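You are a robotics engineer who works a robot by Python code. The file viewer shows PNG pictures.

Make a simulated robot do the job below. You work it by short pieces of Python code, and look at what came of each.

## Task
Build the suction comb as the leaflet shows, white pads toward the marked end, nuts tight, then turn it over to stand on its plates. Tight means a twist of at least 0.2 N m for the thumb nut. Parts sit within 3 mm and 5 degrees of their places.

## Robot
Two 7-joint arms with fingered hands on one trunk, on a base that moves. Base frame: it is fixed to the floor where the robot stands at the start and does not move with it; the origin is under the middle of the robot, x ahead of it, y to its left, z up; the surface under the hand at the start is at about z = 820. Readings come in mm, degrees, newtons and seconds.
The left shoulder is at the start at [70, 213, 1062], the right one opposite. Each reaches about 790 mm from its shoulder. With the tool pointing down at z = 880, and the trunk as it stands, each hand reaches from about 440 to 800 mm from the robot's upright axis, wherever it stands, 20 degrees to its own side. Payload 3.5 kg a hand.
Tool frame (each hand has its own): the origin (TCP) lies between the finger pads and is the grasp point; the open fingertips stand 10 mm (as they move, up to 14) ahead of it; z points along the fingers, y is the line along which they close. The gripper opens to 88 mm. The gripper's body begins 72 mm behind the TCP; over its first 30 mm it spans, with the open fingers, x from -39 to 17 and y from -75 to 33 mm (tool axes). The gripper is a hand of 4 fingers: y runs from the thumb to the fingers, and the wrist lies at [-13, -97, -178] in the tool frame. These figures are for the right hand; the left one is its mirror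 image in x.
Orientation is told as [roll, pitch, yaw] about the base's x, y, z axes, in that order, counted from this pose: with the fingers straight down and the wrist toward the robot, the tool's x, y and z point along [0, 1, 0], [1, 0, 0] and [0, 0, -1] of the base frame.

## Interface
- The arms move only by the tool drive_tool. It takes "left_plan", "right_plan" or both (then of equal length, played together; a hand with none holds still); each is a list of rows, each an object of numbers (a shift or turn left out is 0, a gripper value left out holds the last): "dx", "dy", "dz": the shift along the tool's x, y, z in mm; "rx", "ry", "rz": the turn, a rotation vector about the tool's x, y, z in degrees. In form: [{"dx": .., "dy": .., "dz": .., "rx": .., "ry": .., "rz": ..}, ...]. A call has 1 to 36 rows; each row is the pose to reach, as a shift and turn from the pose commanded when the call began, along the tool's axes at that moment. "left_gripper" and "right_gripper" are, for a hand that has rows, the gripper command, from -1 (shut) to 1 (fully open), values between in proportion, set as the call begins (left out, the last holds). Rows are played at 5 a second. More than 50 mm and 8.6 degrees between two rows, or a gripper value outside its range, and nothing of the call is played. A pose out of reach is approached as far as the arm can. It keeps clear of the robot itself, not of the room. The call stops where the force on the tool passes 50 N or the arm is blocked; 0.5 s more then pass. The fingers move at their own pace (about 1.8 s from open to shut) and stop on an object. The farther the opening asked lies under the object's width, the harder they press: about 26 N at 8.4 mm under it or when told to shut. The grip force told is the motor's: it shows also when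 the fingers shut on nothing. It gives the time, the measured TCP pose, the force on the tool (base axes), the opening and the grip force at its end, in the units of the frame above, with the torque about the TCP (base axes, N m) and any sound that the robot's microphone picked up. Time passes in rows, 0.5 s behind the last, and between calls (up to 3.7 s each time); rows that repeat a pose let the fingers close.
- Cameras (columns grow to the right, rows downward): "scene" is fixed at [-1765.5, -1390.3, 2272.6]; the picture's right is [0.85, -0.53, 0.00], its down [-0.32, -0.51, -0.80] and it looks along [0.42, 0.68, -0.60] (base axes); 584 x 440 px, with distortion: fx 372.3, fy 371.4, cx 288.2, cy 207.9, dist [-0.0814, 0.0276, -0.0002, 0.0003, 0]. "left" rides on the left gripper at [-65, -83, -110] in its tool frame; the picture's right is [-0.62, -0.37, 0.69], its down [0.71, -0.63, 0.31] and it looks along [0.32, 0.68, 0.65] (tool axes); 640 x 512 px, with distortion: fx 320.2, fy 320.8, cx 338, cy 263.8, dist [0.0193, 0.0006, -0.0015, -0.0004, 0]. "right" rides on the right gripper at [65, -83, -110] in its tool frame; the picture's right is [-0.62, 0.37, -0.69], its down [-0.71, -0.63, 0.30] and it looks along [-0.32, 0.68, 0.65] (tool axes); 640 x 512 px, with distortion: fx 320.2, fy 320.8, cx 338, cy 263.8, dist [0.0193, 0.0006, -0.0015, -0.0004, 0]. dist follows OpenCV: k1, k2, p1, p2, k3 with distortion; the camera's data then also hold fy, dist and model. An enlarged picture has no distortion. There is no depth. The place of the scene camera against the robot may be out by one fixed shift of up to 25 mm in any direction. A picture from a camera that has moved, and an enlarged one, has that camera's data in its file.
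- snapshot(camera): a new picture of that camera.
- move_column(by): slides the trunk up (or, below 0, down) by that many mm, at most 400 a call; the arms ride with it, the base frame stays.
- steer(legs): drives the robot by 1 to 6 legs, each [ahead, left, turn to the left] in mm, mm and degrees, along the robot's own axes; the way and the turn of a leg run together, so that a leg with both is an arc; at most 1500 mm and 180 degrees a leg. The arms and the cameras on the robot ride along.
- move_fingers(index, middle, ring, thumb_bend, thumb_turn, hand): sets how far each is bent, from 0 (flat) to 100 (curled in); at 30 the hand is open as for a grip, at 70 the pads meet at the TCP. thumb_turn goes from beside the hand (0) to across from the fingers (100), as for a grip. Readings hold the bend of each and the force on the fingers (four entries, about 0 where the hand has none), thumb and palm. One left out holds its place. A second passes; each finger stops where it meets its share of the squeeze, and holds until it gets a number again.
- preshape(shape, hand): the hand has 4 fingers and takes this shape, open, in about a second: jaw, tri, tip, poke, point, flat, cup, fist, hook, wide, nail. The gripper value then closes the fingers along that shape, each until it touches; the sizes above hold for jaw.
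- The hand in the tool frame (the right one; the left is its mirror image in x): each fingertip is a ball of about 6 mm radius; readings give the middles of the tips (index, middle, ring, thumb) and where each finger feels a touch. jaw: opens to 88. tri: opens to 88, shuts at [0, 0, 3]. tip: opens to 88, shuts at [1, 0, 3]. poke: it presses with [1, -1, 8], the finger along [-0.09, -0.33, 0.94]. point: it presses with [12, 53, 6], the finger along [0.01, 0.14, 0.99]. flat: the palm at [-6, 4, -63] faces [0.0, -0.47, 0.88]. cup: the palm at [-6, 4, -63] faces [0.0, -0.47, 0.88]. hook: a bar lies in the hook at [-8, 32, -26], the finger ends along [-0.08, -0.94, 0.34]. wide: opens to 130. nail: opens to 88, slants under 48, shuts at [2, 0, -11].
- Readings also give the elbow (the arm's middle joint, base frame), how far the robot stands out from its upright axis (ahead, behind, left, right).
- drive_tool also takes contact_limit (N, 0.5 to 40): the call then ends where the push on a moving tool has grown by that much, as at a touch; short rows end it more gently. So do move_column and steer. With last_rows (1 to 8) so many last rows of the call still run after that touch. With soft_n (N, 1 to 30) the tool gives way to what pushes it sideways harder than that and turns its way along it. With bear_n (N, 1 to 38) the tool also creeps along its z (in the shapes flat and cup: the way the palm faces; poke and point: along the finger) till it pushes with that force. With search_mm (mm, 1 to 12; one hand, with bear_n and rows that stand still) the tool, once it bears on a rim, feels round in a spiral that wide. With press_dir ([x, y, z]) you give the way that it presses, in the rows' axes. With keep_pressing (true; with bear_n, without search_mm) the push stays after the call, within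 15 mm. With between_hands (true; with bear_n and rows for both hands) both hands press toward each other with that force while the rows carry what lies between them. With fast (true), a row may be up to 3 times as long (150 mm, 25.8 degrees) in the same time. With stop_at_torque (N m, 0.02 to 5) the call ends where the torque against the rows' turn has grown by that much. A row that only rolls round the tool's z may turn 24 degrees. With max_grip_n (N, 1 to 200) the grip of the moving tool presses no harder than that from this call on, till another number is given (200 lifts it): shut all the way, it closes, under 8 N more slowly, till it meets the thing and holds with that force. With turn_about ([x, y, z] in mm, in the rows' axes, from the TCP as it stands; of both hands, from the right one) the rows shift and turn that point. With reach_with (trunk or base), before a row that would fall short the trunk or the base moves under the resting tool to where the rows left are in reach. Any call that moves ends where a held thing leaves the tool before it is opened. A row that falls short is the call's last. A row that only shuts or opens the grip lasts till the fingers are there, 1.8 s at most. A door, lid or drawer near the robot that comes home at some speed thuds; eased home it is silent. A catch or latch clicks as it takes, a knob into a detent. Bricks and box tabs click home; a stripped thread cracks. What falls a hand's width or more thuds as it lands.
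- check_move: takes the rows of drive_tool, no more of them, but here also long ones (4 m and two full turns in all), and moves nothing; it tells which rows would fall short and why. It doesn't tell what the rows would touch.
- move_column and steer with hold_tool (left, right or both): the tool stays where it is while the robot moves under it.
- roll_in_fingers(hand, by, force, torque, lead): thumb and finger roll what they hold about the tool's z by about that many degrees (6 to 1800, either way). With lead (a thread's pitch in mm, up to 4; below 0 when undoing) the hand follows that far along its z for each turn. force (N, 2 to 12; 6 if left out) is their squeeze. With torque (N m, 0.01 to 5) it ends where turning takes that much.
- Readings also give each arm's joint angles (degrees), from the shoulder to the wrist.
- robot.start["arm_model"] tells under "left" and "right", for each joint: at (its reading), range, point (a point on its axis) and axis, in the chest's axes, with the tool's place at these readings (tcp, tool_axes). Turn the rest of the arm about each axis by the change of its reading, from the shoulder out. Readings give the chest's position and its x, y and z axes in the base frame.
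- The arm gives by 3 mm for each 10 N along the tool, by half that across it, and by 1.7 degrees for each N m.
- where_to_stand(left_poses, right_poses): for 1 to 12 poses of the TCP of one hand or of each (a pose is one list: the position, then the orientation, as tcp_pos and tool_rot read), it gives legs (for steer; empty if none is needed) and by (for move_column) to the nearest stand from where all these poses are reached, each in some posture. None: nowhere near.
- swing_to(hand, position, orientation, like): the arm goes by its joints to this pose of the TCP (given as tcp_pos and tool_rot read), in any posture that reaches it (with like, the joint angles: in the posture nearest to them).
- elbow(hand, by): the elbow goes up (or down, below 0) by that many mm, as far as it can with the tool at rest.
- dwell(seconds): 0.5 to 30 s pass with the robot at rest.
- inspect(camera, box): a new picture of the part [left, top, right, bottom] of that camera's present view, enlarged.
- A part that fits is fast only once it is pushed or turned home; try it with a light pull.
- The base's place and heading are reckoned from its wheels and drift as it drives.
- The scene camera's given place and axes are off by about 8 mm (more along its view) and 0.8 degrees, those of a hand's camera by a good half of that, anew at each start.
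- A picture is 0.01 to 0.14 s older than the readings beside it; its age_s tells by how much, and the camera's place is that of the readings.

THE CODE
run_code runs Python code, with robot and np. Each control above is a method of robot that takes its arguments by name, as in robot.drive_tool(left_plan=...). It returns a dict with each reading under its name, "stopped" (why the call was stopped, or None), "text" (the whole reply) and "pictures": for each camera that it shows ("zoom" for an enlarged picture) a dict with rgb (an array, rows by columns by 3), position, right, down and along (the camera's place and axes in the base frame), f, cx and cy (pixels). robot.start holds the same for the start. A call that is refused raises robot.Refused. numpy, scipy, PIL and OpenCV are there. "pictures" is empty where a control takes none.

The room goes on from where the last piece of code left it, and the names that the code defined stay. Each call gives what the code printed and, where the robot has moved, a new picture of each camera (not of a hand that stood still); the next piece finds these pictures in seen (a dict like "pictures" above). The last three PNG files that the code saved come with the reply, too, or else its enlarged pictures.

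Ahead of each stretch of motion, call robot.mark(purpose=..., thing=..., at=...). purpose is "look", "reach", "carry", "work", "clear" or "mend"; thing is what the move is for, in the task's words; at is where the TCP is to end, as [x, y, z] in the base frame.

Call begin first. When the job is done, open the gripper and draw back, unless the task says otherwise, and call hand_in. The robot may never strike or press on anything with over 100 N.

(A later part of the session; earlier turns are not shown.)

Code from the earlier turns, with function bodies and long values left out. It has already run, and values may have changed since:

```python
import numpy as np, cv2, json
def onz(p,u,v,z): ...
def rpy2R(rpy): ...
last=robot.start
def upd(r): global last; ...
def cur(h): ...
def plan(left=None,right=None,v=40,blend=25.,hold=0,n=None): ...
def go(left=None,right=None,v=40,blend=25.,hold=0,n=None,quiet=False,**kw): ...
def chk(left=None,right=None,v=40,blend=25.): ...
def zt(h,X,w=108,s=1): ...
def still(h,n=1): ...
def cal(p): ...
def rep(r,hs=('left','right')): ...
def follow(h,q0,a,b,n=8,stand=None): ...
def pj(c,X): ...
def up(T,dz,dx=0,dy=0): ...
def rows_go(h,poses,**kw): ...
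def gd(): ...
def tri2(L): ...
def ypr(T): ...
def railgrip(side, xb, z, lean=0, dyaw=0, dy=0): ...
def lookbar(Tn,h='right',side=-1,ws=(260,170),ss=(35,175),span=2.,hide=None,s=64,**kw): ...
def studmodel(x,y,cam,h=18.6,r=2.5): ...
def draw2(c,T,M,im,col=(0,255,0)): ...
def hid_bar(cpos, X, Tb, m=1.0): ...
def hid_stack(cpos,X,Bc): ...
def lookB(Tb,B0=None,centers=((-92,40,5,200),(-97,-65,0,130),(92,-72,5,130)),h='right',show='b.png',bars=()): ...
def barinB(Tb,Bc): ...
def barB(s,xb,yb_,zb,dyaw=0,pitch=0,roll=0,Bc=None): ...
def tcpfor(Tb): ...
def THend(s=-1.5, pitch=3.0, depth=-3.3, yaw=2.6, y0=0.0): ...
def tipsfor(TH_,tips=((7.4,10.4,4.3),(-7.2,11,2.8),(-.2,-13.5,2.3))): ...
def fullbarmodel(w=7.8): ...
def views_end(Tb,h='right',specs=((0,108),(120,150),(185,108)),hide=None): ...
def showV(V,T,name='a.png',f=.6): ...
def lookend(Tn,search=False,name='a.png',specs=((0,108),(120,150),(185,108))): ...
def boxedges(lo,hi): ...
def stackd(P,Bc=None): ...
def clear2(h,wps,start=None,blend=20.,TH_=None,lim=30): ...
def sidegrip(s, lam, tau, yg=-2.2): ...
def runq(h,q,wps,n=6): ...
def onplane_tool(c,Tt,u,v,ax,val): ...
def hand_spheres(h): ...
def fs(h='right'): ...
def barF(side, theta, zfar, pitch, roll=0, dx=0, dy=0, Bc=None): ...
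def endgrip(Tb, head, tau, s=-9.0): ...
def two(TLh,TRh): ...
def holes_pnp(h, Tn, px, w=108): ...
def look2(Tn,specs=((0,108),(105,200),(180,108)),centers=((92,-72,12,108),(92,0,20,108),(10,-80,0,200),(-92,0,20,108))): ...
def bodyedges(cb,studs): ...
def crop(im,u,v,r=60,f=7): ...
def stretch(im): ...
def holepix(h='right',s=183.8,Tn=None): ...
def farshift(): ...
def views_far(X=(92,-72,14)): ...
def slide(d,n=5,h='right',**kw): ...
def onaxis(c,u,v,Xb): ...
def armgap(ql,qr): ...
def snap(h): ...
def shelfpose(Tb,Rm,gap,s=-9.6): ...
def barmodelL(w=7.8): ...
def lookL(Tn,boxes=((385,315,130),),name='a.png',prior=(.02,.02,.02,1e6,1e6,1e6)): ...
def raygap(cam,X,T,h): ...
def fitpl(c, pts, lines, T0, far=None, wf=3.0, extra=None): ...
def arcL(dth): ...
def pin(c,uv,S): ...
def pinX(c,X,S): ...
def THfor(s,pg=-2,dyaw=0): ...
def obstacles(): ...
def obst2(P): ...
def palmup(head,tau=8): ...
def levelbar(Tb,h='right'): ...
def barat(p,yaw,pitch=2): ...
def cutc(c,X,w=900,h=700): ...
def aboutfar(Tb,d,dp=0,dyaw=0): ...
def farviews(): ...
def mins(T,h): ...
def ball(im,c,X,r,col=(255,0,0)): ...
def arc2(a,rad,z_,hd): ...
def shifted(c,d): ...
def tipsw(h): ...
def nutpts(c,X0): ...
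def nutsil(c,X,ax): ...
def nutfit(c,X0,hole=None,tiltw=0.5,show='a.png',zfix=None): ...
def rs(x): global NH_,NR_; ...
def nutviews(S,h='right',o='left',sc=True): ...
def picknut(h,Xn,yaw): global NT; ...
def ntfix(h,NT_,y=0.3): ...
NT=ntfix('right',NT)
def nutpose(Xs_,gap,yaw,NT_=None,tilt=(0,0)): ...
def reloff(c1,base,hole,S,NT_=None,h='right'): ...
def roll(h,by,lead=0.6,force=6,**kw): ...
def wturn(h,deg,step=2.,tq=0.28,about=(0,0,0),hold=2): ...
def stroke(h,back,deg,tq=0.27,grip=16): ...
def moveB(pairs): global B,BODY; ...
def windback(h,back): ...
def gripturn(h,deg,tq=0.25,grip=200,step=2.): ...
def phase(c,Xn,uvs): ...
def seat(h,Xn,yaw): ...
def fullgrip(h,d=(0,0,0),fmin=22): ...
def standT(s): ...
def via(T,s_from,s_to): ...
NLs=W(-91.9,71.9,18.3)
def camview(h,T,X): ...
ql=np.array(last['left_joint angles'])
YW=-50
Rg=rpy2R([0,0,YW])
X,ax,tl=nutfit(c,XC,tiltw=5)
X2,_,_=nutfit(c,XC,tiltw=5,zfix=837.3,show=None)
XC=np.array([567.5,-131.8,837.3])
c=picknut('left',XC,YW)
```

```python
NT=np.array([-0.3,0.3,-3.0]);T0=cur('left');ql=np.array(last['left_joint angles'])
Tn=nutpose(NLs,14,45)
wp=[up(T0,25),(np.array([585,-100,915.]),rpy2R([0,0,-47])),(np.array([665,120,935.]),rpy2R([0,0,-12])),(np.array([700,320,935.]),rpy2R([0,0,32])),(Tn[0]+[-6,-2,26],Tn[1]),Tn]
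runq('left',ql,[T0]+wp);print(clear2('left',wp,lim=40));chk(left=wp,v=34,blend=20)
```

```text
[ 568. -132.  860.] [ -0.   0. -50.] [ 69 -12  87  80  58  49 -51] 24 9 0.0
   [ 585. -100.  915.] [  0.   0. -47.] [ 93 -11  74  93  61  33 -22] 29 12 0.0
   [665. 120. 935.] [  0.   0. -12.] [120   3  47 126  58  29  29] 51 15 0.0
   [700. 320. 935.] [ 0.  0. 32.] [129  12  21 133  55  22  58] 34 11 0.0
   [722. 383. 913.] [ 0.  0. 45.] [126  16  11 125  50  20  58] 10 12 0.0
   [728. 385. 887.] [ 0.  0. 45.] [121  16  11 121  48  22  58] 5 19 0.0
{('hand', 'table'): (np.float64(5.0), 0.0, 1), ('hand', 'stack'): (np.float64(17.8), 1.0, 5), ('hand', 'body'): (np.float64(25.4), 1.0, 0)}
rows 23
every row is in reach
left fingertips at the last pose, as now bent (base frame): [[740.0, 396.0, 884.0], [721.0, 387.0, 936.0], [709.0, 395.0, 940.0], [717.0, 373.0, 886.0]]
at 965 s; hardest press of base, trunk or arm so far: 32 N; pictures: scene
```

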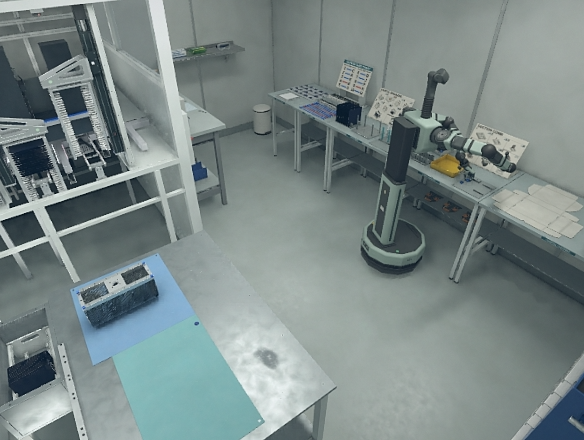

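```python
robot.mark(purpose='carry',thing='thumb nut',at=[729,385,867])
r=go(left=wp,v=32,blend=20,hold=1);fs('left')
c1,cO,zs=nutviews(NLs,'left','right',False)
print(pj(c1,np.array([NLs,NLs-[0,0,11]]))[0].round(),pj(cO,np.array([NLs,NLs-[0,0,11]]))[0].round())
```

```text
t 970.1 stopped: None 
  left [728.8, 386.0, 888.3] [0.4, -0.2, 44.9] F [-0.2, -0.6, -0.1] T [0.02, 0.05, -0.01] op 19.7 gf 5.4 q [117, 28, 23, 121, 63, 26, 54]
  >> ['hardest press of base, trunk or arm so far: 32 N']
  t 970.1 [60.0, 99.0, 100.0, 60.0, 100.0] [[-0.8, 16.5, 3.0], [6.9, -2.8, -48.0], [21.2, -3.5, -54.0], [0.8, -17.0, 2.5]] 19.7 5.4 [4.7, 0.0, 0.0, 0.1, 4.6, 0.0]
[[663. 366.]
 [755. 392.]] [[472. 402.]
 [526. 417.]]
at 970 s; hardest press of base, trunk or arm so far: 32 N; pictures: scene, left, a.png, b.png
```

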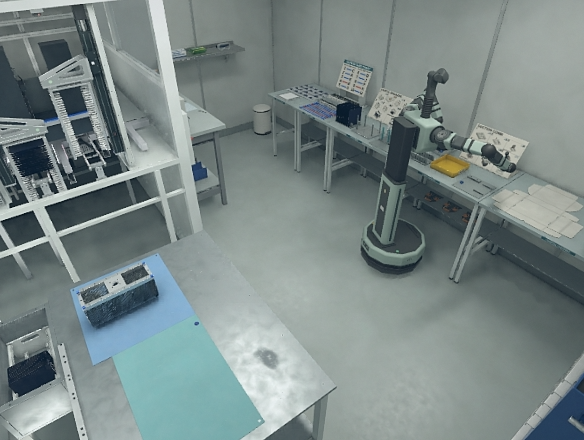

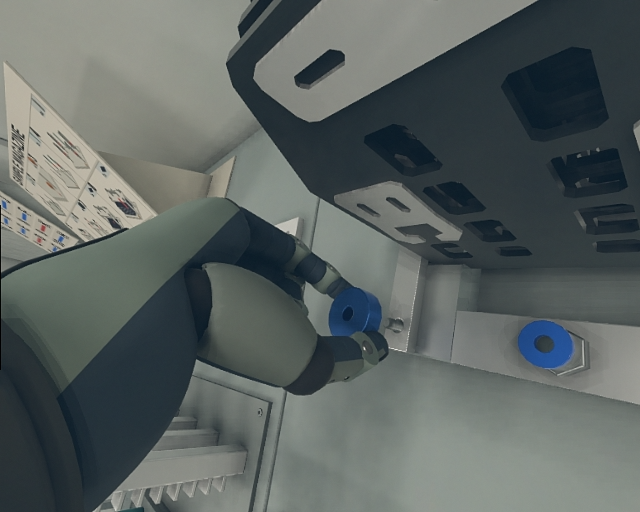

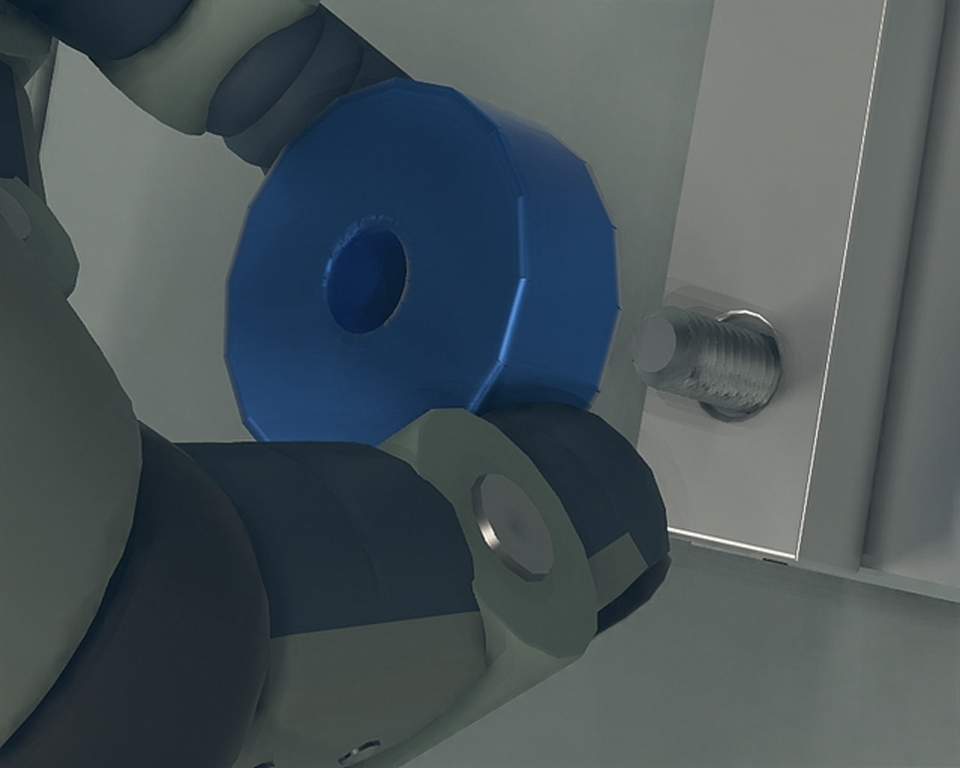

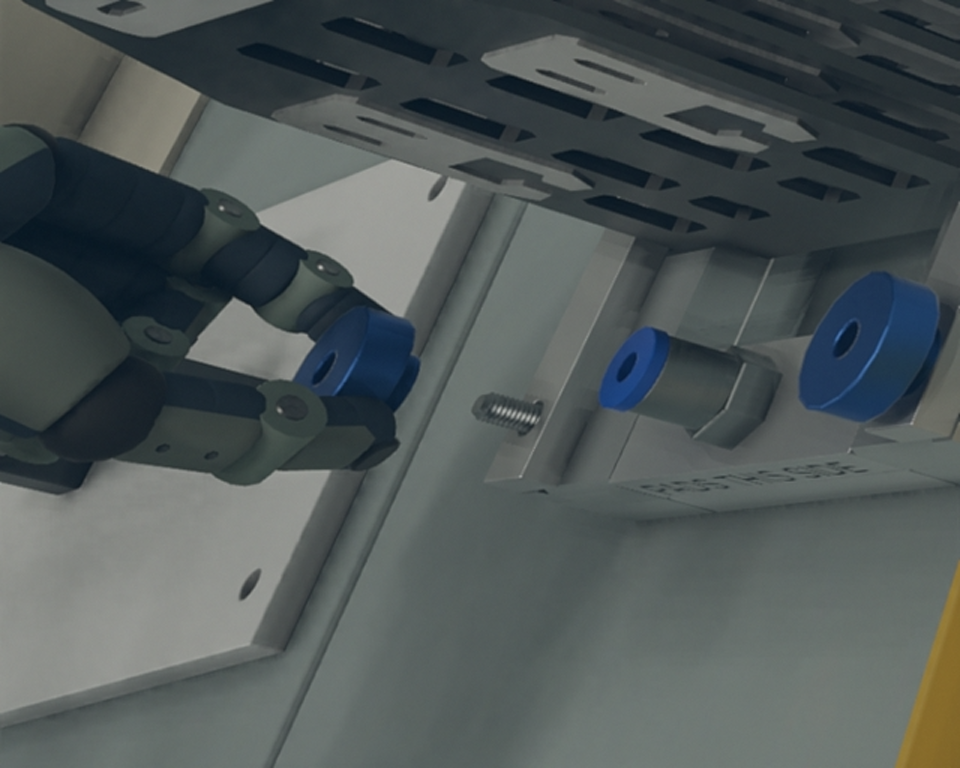

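```python
def rel2(c1,cO,tip1,tipO,hole1,holeO,S):
    a,b=pin(c1,tip1,S),pin(cO,tipO,S);print('shifts',(a['position']-c1['position']).round(1),(b['position']-cO['position']).round(1))
    X,e=tri2([(a,hole1),(b,holeO)]);print('tri',(X-S).round(2),e);return X-S
print(tri2([(c1,(655,343)),(cO,(477,405))]),tri2([(c1,(367,280)),(cO,(324,370))]),cur('left')[0]+cur('left')[1]@NT)
o=rel2(c1,cO,(655,343),(477,405),(367,280),(324,370),NLs)
reloff(c1,(746,366),(367,280),NLs,h='left')
print(onz(c1,655,343,862.7),onz(c1,746,366,851.7))
```

```text
(array([730.01, 388.01, 860.22]), [0.7, 0.7]) (array([728.85, 388.38, 889.39]), [0.6, 0.6]) [729.23 385.98 891.3 ]
shifts [-1.4 -0.5 -0.6] [0.4 0.3 1. ]
tri [-1.31 -0.5  29.35] [0.0, 0.0]
shift [-1.7 -0.6 -0.6] own [-1.41  0.59 28.1 ]
[730.38 385.86 862.7 ] [730.64 385.97 851.7 ]
at 970 s; hardest press of base, trunk or arm so far: 32 N; pictures: none, as the robot has not moved
```

```python
NLs=np.array([730.2,386.5,862.7])
T0=cur('left');r=rows_go('left',[(T0[0]+np.array([1.3,0,0])*min(1,k/2)+[0,0,-11*k/4],rpy2R([0,0,45])) for k in (1,2,3,4,4)])
c1,cO,zs=nutviews(NLs,'left','right',False)
```

```text
t 971.2 stopped: None 
  left [729.6, 384.7, 878.2] [-0.2, 0.1, 44.8] F [0.3, 0.1, -0.4] T [0.03, -0.01, 0.01] op 19.7 gf 5.0 q [116, 28, 23, 120, 62, 27, 54]
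  >> ['hardest press of base, trunk or arm so far: 32 N']
at 971 s; hardest press of base, trunk or arm so far: 32 N; pictures: scene, left, a.png, b.png
```

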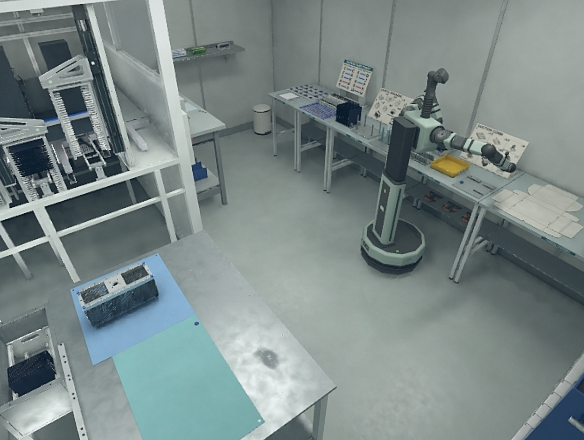

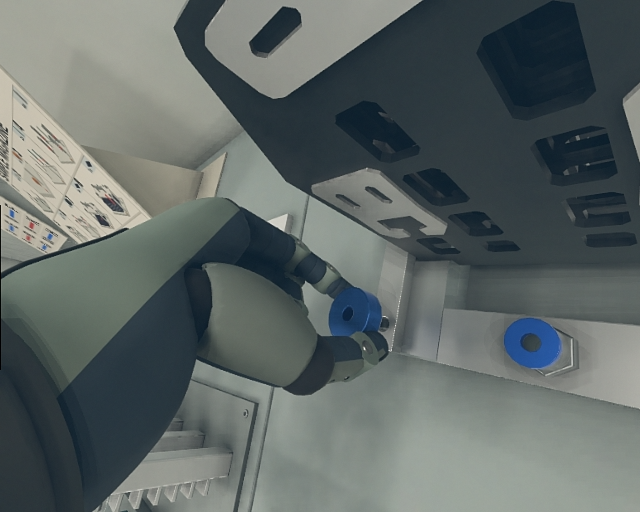

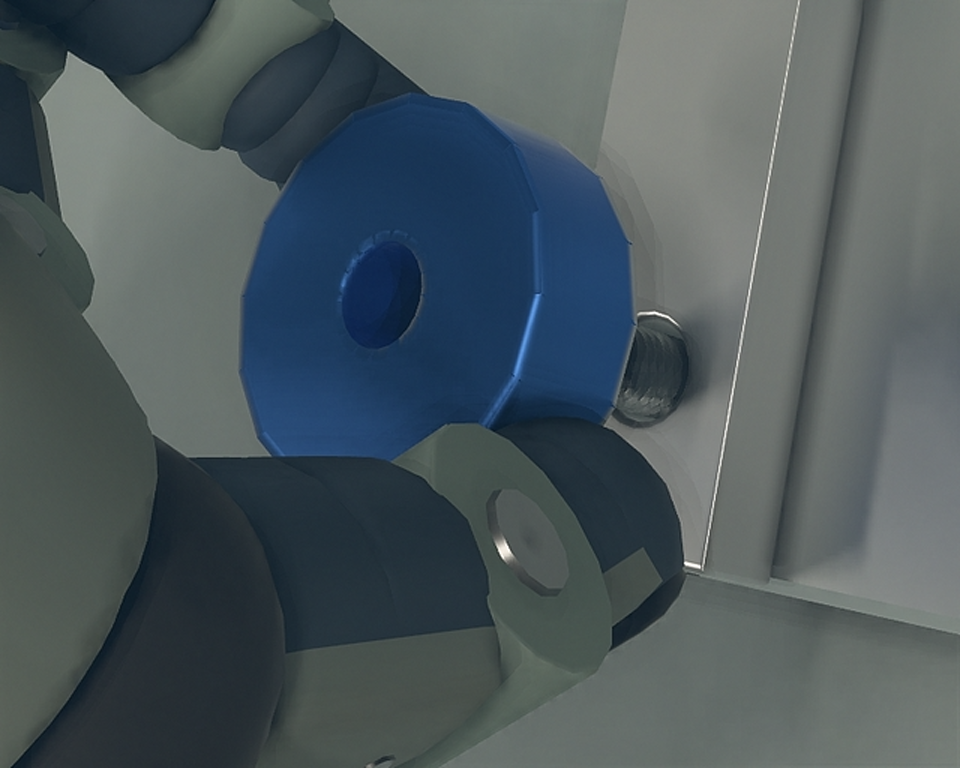

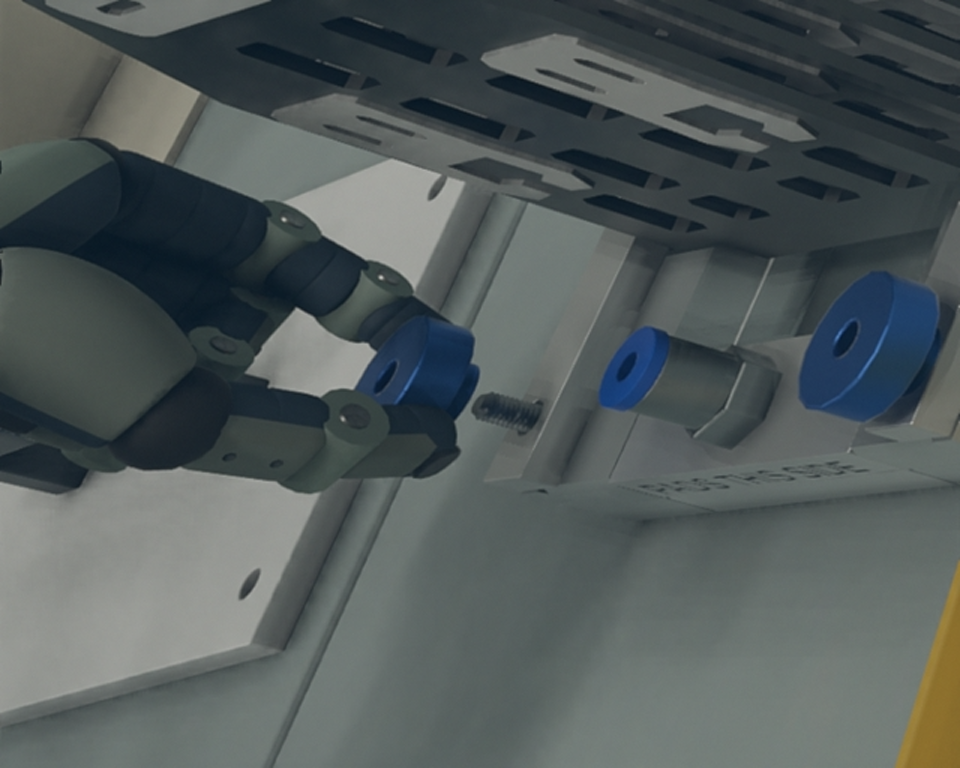

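```python
def rel3(c1,cO,base1,tipO,hole1,holeO,S):
    a,b=pin(c1,base1,S-[0,0,11]),pin(cO,tipO,S);X,e=tri2([(a,hole1),(b,holeO)]);print('tri',(X-S).round(2),e);return X-S
o=rel3(c1,cO,(654,371),(477,405),(382,294),(386,379),NLs);reloff(c1,(654,371),(382,294),NLs,h='left');0
```

```text
tri [-0.22 -1.29 18.58] [0.1, 0.1]
shift [-0.2  0.2  0.1] own [-0.39 -1.43 18.78]
at 971 s; hardest press of base, trunk or arm so far: 32 N; pictures: none, as the robot has not moved
```

```python
T0=cur('left');r=upd(robot.drive_tool(left_plan=[dict(zip(('dx','dy','dz'),map(float,T0[1].T@np.array(d)))) for d in([0.35,1.4,-1.5],[0.35,1.4,-3.2],[0.35,1.4,-3.2])]));rep(r,['left'])
c1,cO,zs=nutviews(NLs,'left','right',False)
```

```text
t 971.9 stopped: None 
  left [730.9, 386.1, 874.1] [-0.2, 0.1, 44.8] F [0.0, -0.7, -0.2] T [-0.03, -0.01, 0.0] op 19.7 gf 4.7 q [115, 29, 23, 119, 61, 28, 53]
  >> ['hardest press of base, trunk or arm so far: 32 N']
at 972 s; hardest press of base, trunk or arm so far: 32 N; pictures: scene, left, a.png, b.png
```

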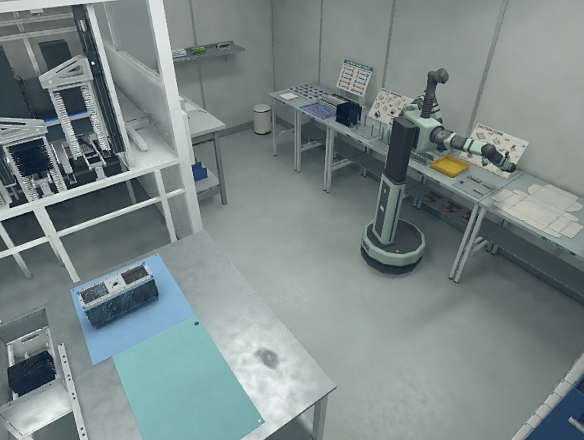

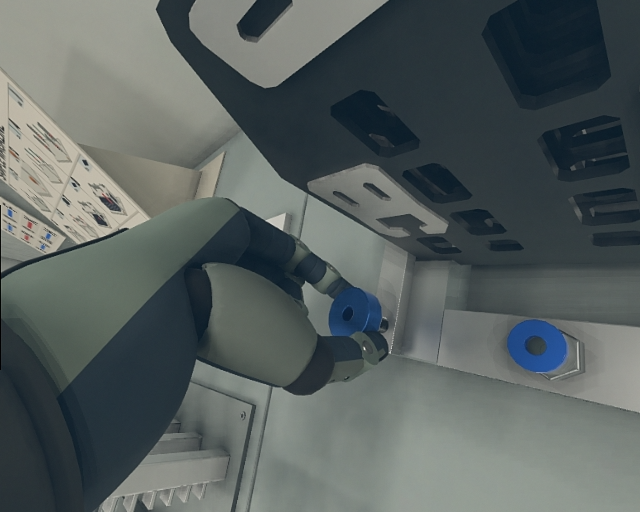

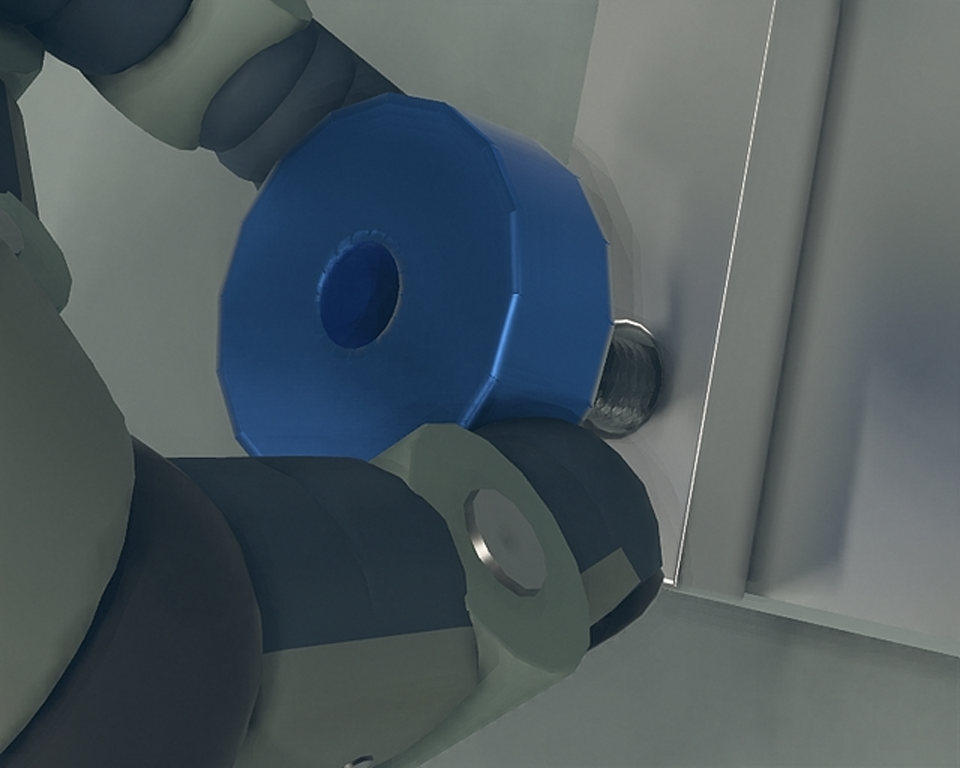

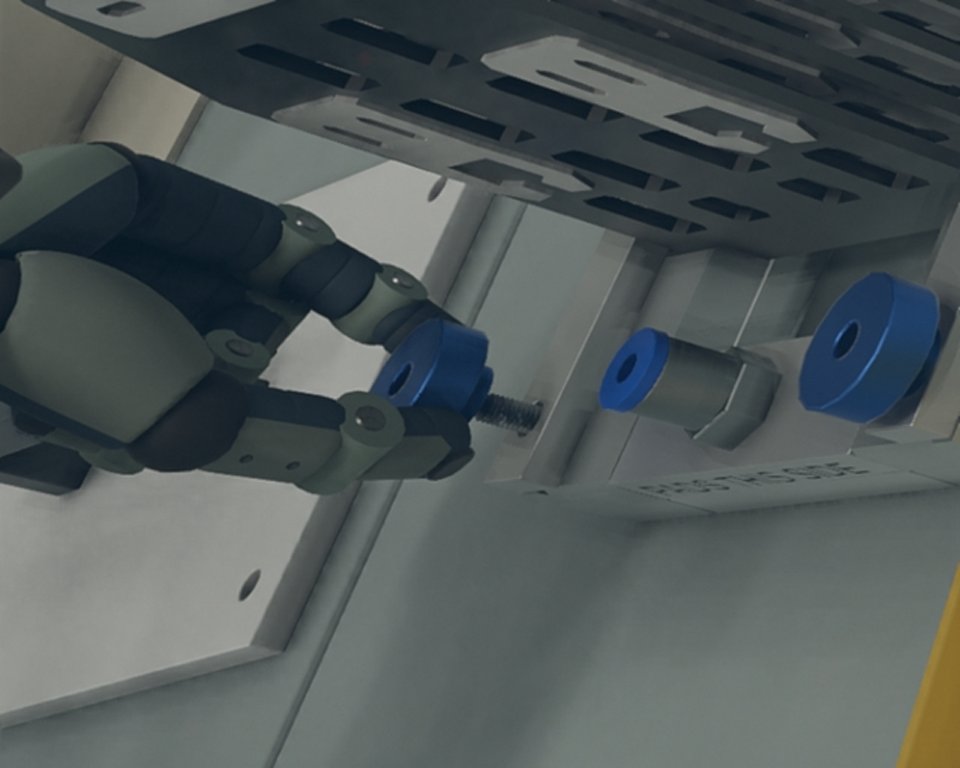

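```python
o=rel3(c1,cO,(625,380),(477,405),(360,294),(400,381),NLs);reloff(c1,(625,380),(360,294),NLs,h='left')
if np.hypot(*o[:2])<0.8:
    r=upd(robot.drive_tool(**still('left',14),bear_n=2.5));rep(r,['left']);fs('left');c1,cO,zs=nutviews(NLs,'left','right',False)
```

```text
tri [ 0.71  0.81 15.22] [0.0, 0.0]
shift [-0.4  1.   0.7] own [ 0.68  0.76 15.27]
at 972 s; hardest press of base, trunk or arm so far: 32 N; pictures: none, as the robot has not moved
```

```python
T0=cur('left');row=dict(zip(('dx','dy','dz'),map(float,T0[1].T@np.array([-0.7,-0.7,0]))))
r=upd(robot.drive_tool(left_plan=[row]*14,bear_n=2.5));rep(r,['left']);fs('left');c1,cO,zs=nutviews(NLs,'left','right',False)
```

```text
t 974.9 stopped: None 
  left [729.1, 386.6, 864.9] [-0.2, 0.0, 44.8] F [-0.7, 1.7, 2.5] T [0.02, 0.0, -0.03] op 19.3 gf 5.2 q [113, 28, 23, 118, 61, 28, 54]
  >> ['hardest press of base, trunk or arm so far: 32 N']
  t 974.9 [60.0, 99.0, 100.0, 61.0, 100.0] [[-0.8, 16.5, 3.0], [6.9, -2.8, -48.0], [21.2, -3.5, -54.0], [0.5, -16.1, 2.7]] 19.3 5.2 [5.4, 0.1, 0.0, 0.0, 4.6, 0.0]
at 975 s; hardest press of base, trunk or arm so far: 32 N; pictures: scene, left, a.png, b.png
```

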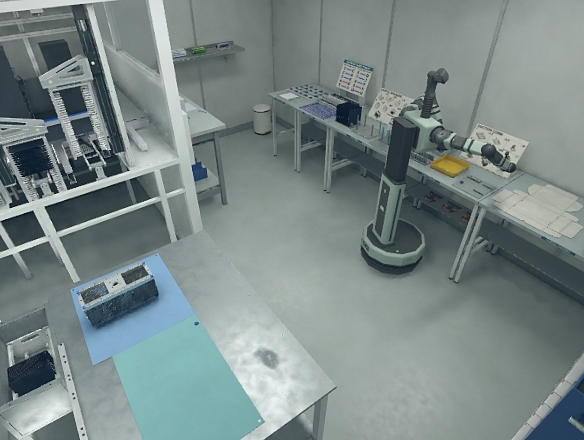

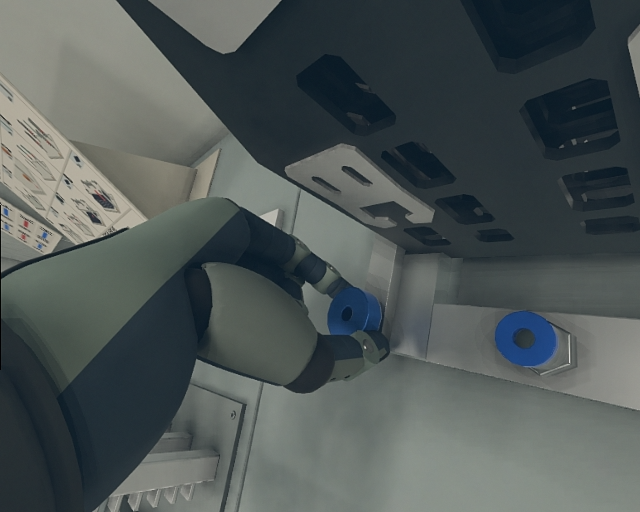

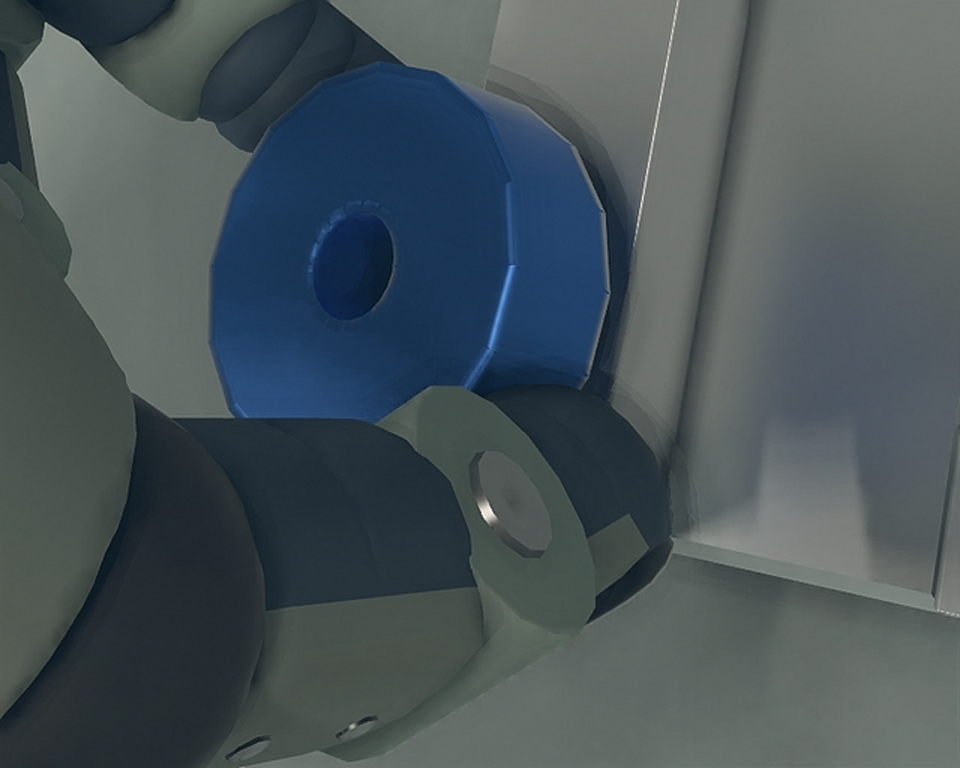

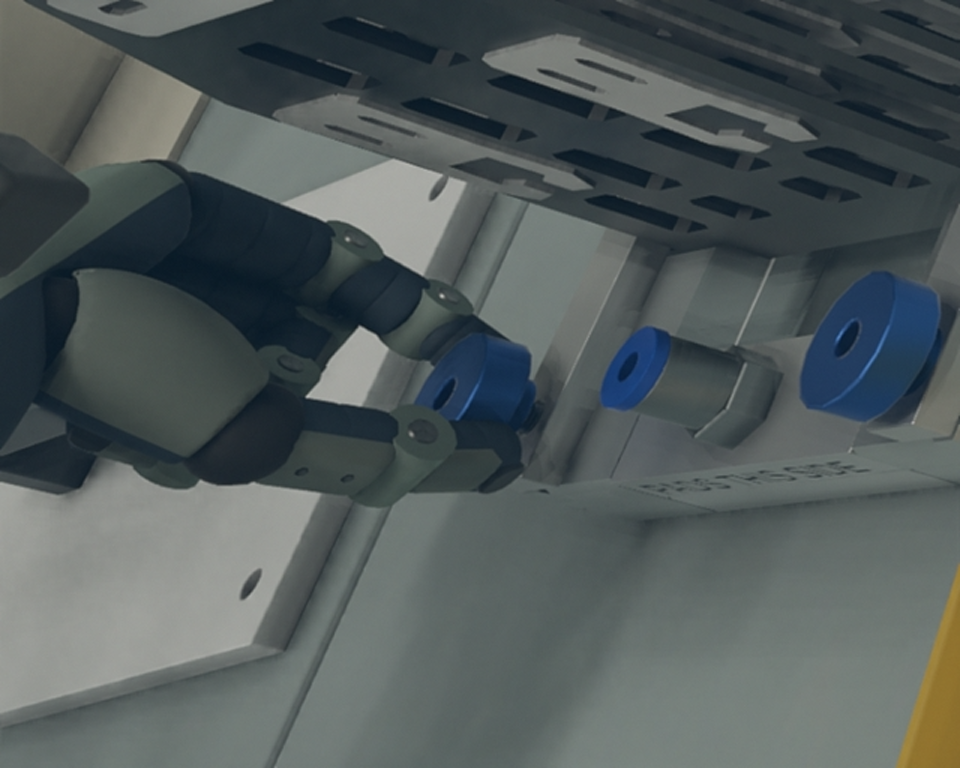

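```python
robot.mark(purpose='work',thing='thumb nut',at=[729,386,863])
r=roll('left',1400,lead=0.6);c1,cO,zs=nutviews(NLs,'left','right',False)
```

```text
t 1034.2 stopped: None 
  left [730.3, 386.4, 863.6] [-0.2, 0.1, 44.8] F [-0.9, -0.7, 0.2] T [0.02, 0.0, -0.01] op 21.4 gf 0.1 q [113, 28, 23, 118, 60, 29, 54]
  >> ['hardest press of base, trunk or arm so far: 32 N', 'fingers rolled: 1091.0', 'strokes: 30']
  t 1034.2 [58.0, 95.0, 97.0, 65.0, 100.0] [[-8.3, 16.9, 4.1], [7.1, -3.9, -42.0], [21.7, -5.0, -48.4], [8.1, -19.6, 3.4]] 21.4 0.1 [0.0, 0.1, 0.0, 0.0, 0.0, 0.0]
at 1034 s; hardest press of base, trunk or arm so far: 32 N; pictures: scene, left, a.png, b.png
```

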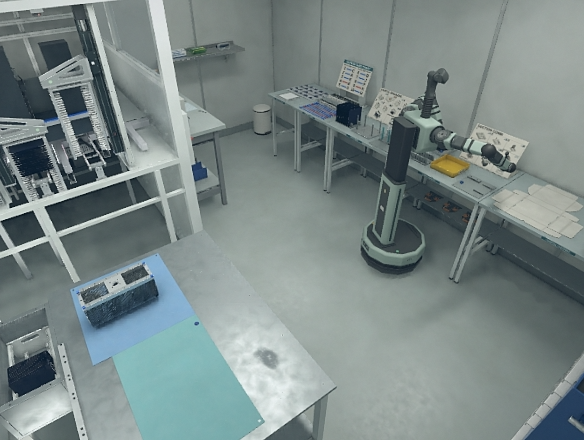

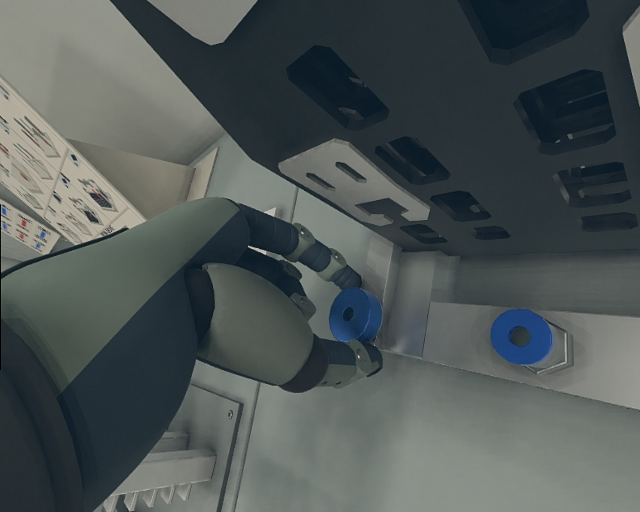

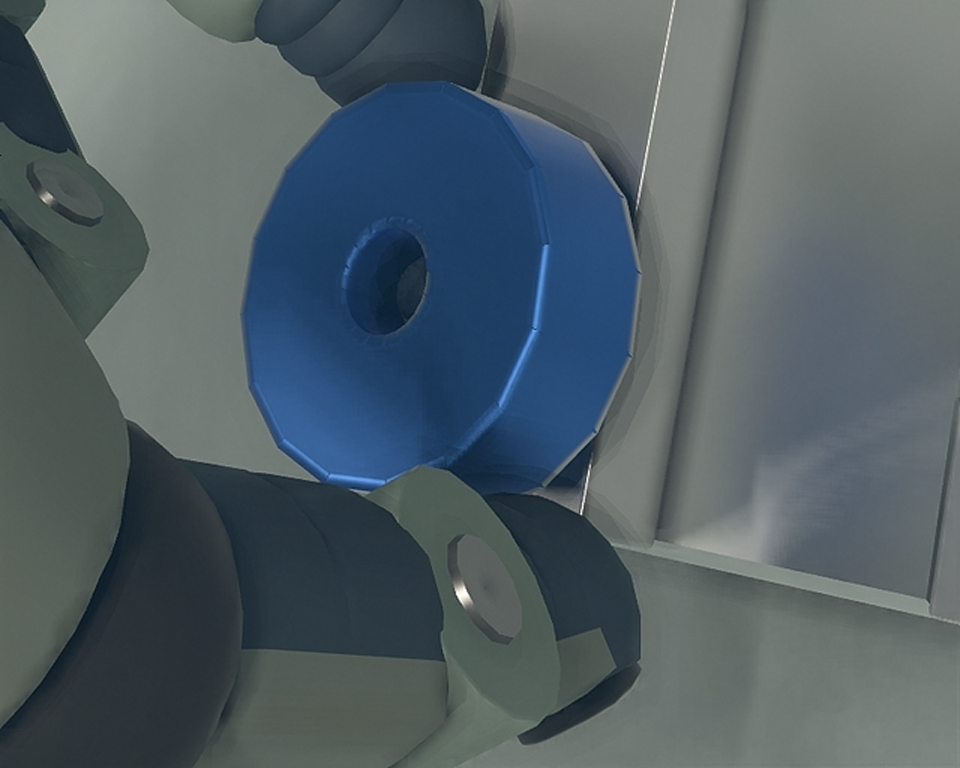

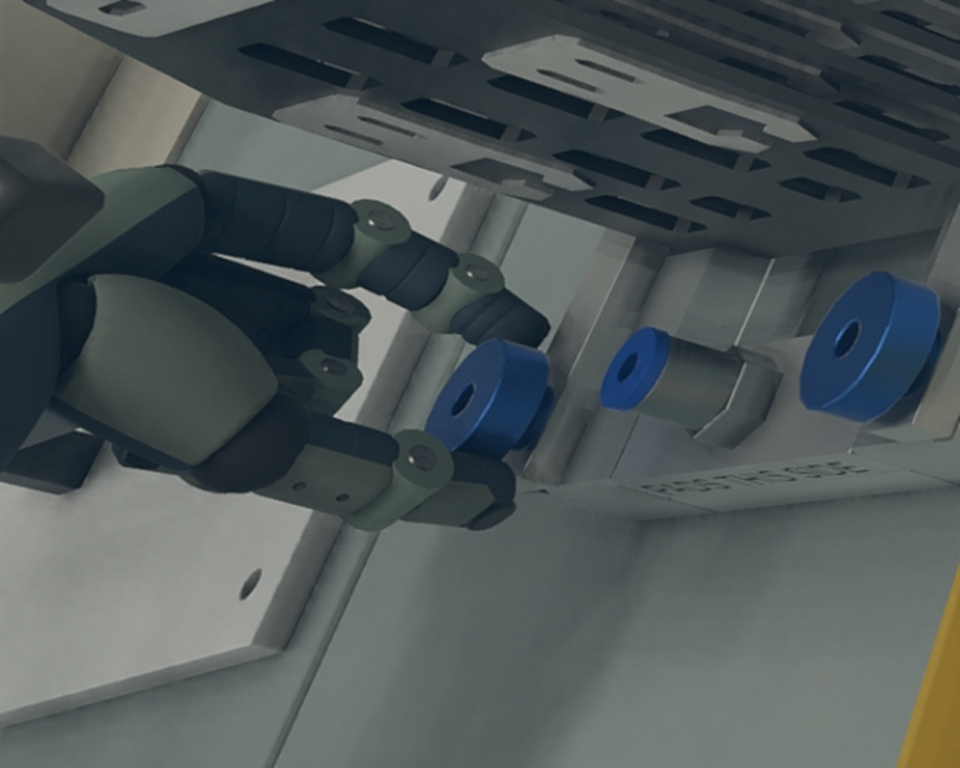

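```python
r=roll('left',600,lead=0.3);c1,cO,zs=nutviews(NLs,'left','right',False)
```

```text
t 1051.0 stopped: it turns too hard, or the strokes slip, at about 0.16 N m 
  left [730.3, 385.6, 864.5] [-0.2, 0.1, 44.8] F [-0.3, -0.4, -0.2] T [0.0, -0.02, -0.01] op 20.9 gf 0.1 q [113, 28, 23, 118, 61, 28, 54]
  >> ['hardest press of base, trunk or arm so far: 32 N', 'fingers rolled: 212.0', 'strokes: 7', 'stopped: it turns too hard, or the strokes slip, at about 0.16 N m']
  t 1051.0 [57.0, 95.0, 96.0, 66.0, 100.0] [[-8.1, 19.7, 2.4], [7.1, -3.9, -42.0], [21.2, -5.9, -48.3], [7.2, -17.6, 3.7]] 20.9 0.1 [0.0, 0.0, 0.0, 0.1, 0.0, 0.0]
at 1051 s; hardest press of base, trunk or arm so far: 32 N; pictures: scene, a.png, b.png
```

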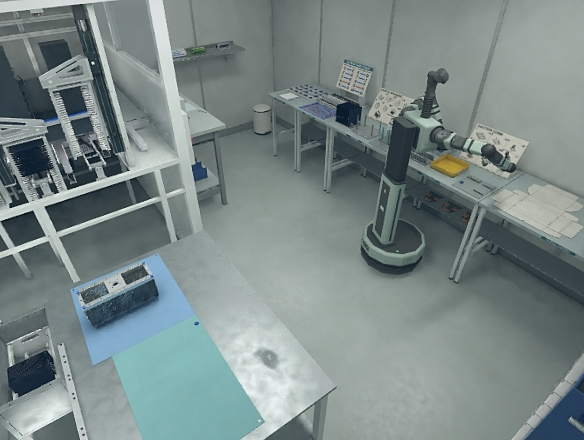

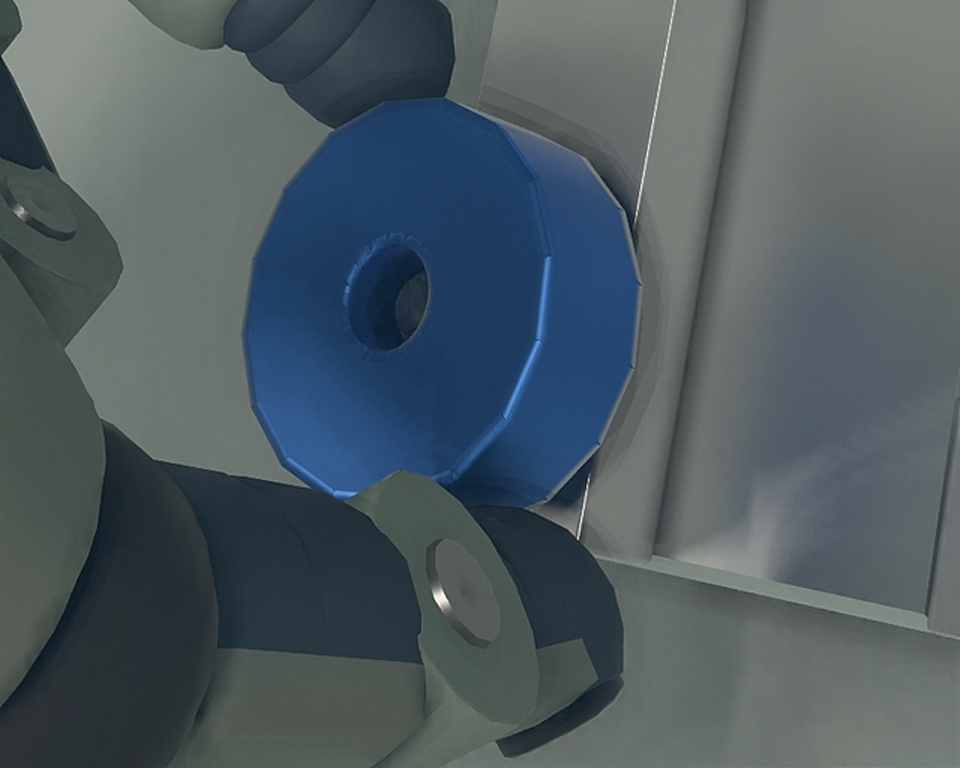

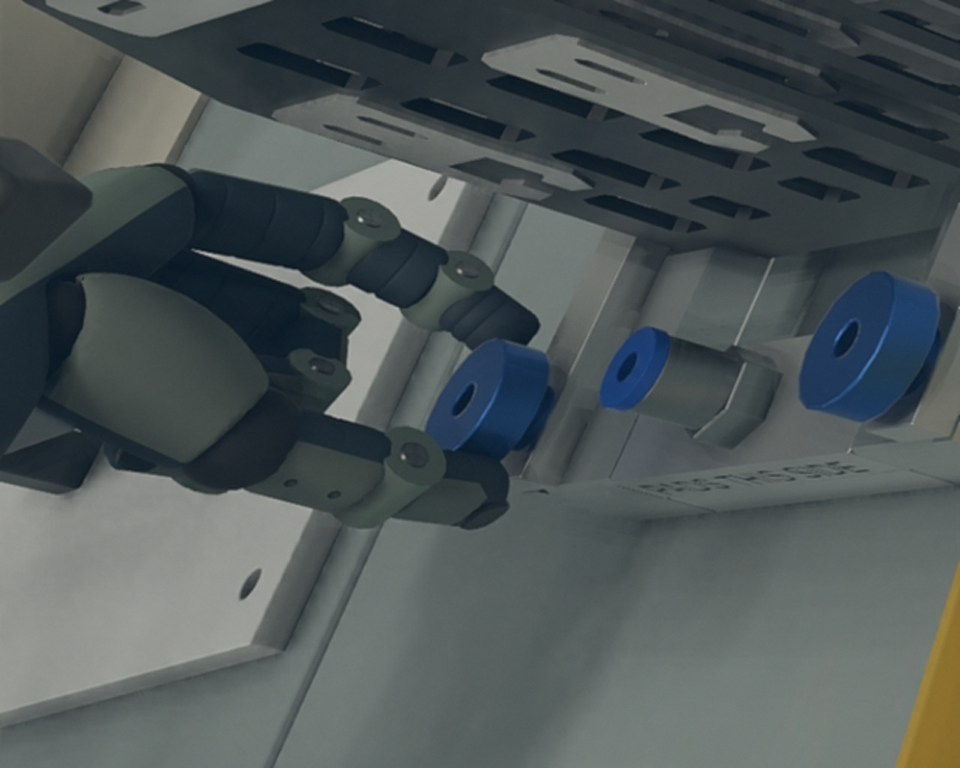

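```python
XN=np.array([730.2,386.3,865.8]);ql=np.array(last['left_joint angles'])
for y in(60,55,50,45,35,25,15,5,-5):
    T=(XN-[0,0,1.3],rpy2R([0,0,y]));print(y,{k:v for k,v in mins(T,'left').items() if v<30},follow('left',ql,cur('left'),T,4)[0].round(),last['left joints allow a turn about the tool\'s z of'] if y==60 else '')
c=cal(zt('left',XN,130,1.5));print(nutfit(c,XN,tiltw=5))
```

```text
Traceback (most recent call last):
  File "code420", line 3, in <module>
    T=(XN-[0,0,1.3],rpy2R([0,0,y]));print(y,{k:v for k,v in mins(T,'left').items() if v<30},follow('left',ql,cur('left'),T,4)[0].round(),last['left joints allow a turn about the tool\'s z of'] if y==60 else '')
                                                                                                                                         ~~~~^^^^^^^^^^^^^^^^^^^^^^^^^^^^^^^^^^^^^^^^^^^^^^^^^^^
KeyError: "left joints allow a turn about the tool's z of"
at 1051 s; hardest press of base, trunk or arm so far: 32 N; pictures: none, as the robot has not moved
```

```python
for y in(60,55,50,45,35,25,15,5,-5):
    T=(XN-[0,0,1.3],rpy2R([0,0,y]));print(y,{k:v for k,v in mins(T,'left').items() if v<30},follow('left',ql,cur('left'),T,4)[0].round())
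c=cal(zt('left',XN,130,1.5));print(nutfit(c,XN,tiltw=5))
```

```text
60 {'body': 2, 'stack': 1} [115.  12.  13. 113.  51.  11.  71.]
55 {'body': 2, 'stack': 11} [115.  14.  12. 115.  51.  16.  67.]
50 {'body': 2, 'stack': 20} [116.  15.  12. 117.  50.  20.  63.]
45 {'body': 2, 'stack': 18} [116.  17.  12. 118.  48.  24.  57.]
35 {'body': 2, 'stack': 14} [117.  22.  11. 121.  45.  32.  45.]
25 {'body': 2, 'stack': 11} [119.  28.  10. 122.  38.  39.  27.]
15 {'body': 2, 'stack': 8} [121.  36.   7. 123.  28.  42.   5.]
5 {'body': 2, 'stack': 7} [124.  43.   3. 124.  15.  41. -18.]
-5 {'body': 2, 'stack': 6} [126.  47.  -2. 123.   3.  37. -37.]
(array([731.14, 386.26, 864.65]), array([-0., -0.,  1.]), array([-0., -0.]))
at 1051 s; hardest press of base, trunk or arm so far: 32 N; pictures: a.png
```

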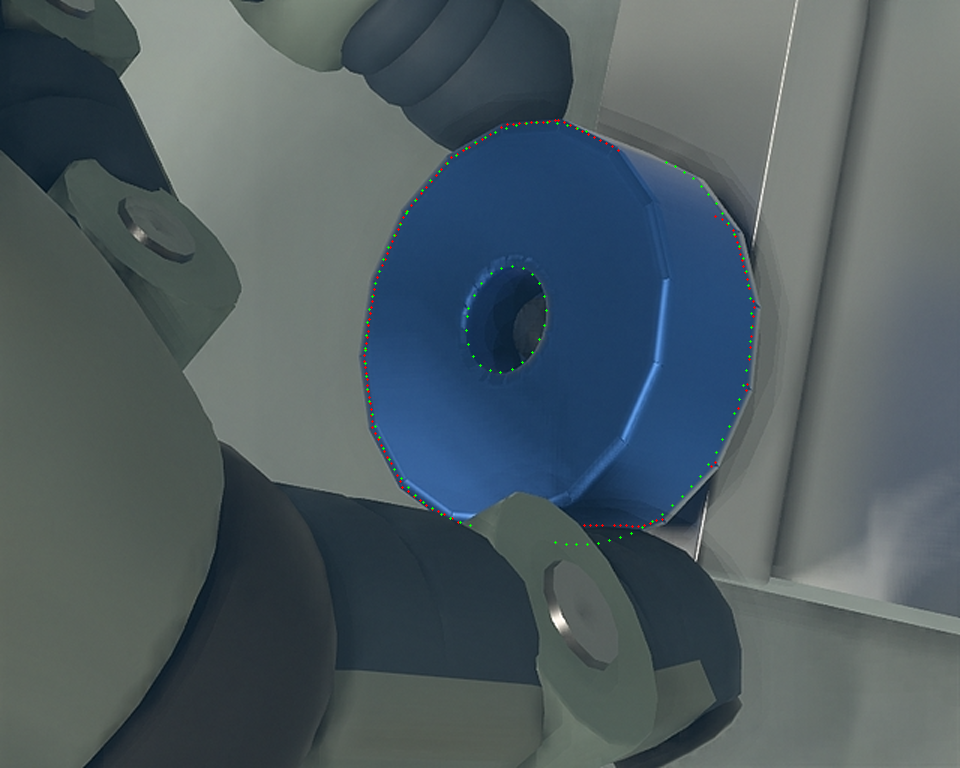

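```python
r=upd(robot.preshape(shape='tri',hand='left'));rep(r,['left']);fs('left')
XN=np.array([730.8,386.1,865.3])
X,nt=seat('left',XN,51);rep(last,['left']);fs('left');c1,cO,zs=nutviews(NLs,'left','right',False)
```

```text
t 1052.0 stopped: None 
  left [728.2, 385.1, 864.2] [-0.2, 0.0, 44.8] F [-0.1, 0.4, -0.1] T [0.03, -0.01, 0.0] op 76.8 gf 0.0 q [113, 28, 23, 118, 61, 28, 54]
  >> ['hardest press of base, trunk or arm so far: 32 N']
  t 1052.0 [32.0, 37.0, 95.0, 35.0, 98.0] [[-7.4, 49.4, 1.9], [8.4, 42.2, 4.7], [21.3, -6.2, -46.2], [-0.3, -47.6, 1.9]] 76.8 0.0 [0.1, 0.0, 0.0, 0.1, 0.0, 0.0]
nut in tool [ 1.5 -1.  -0.7] [ 0.1 -0.2]
t 1054.1 stopped: None 
  left [733.3, 387.2, 864.2] [0.1, 0.0, 51.4] F [-0.2, -0.5, 0.2] T [-0.01, -0.02, -0.01] op 33.2 gf 0.1 q [112, 26, 24, 116, 63, 23, 59]
  >> ['hardest press of base, trunk or arm so far: 32 N']
  t 1054.1 [55.0, 55.0, 95.0, 55.0, 100.0] [[-7.1, 22.0, 3.8], [6.3, 22.6, 2.5], [21.3, -6.2, -46.2], [0.8, -23.3, 3.4]] 33.2 0.1 [0.1, 0.0, 0.0, 0.0, 0.0, 0.0]
at 1054 s; hardest press of base, trunk or arm so far: 32 N; pictures: scene, left, a.png, b.png
```

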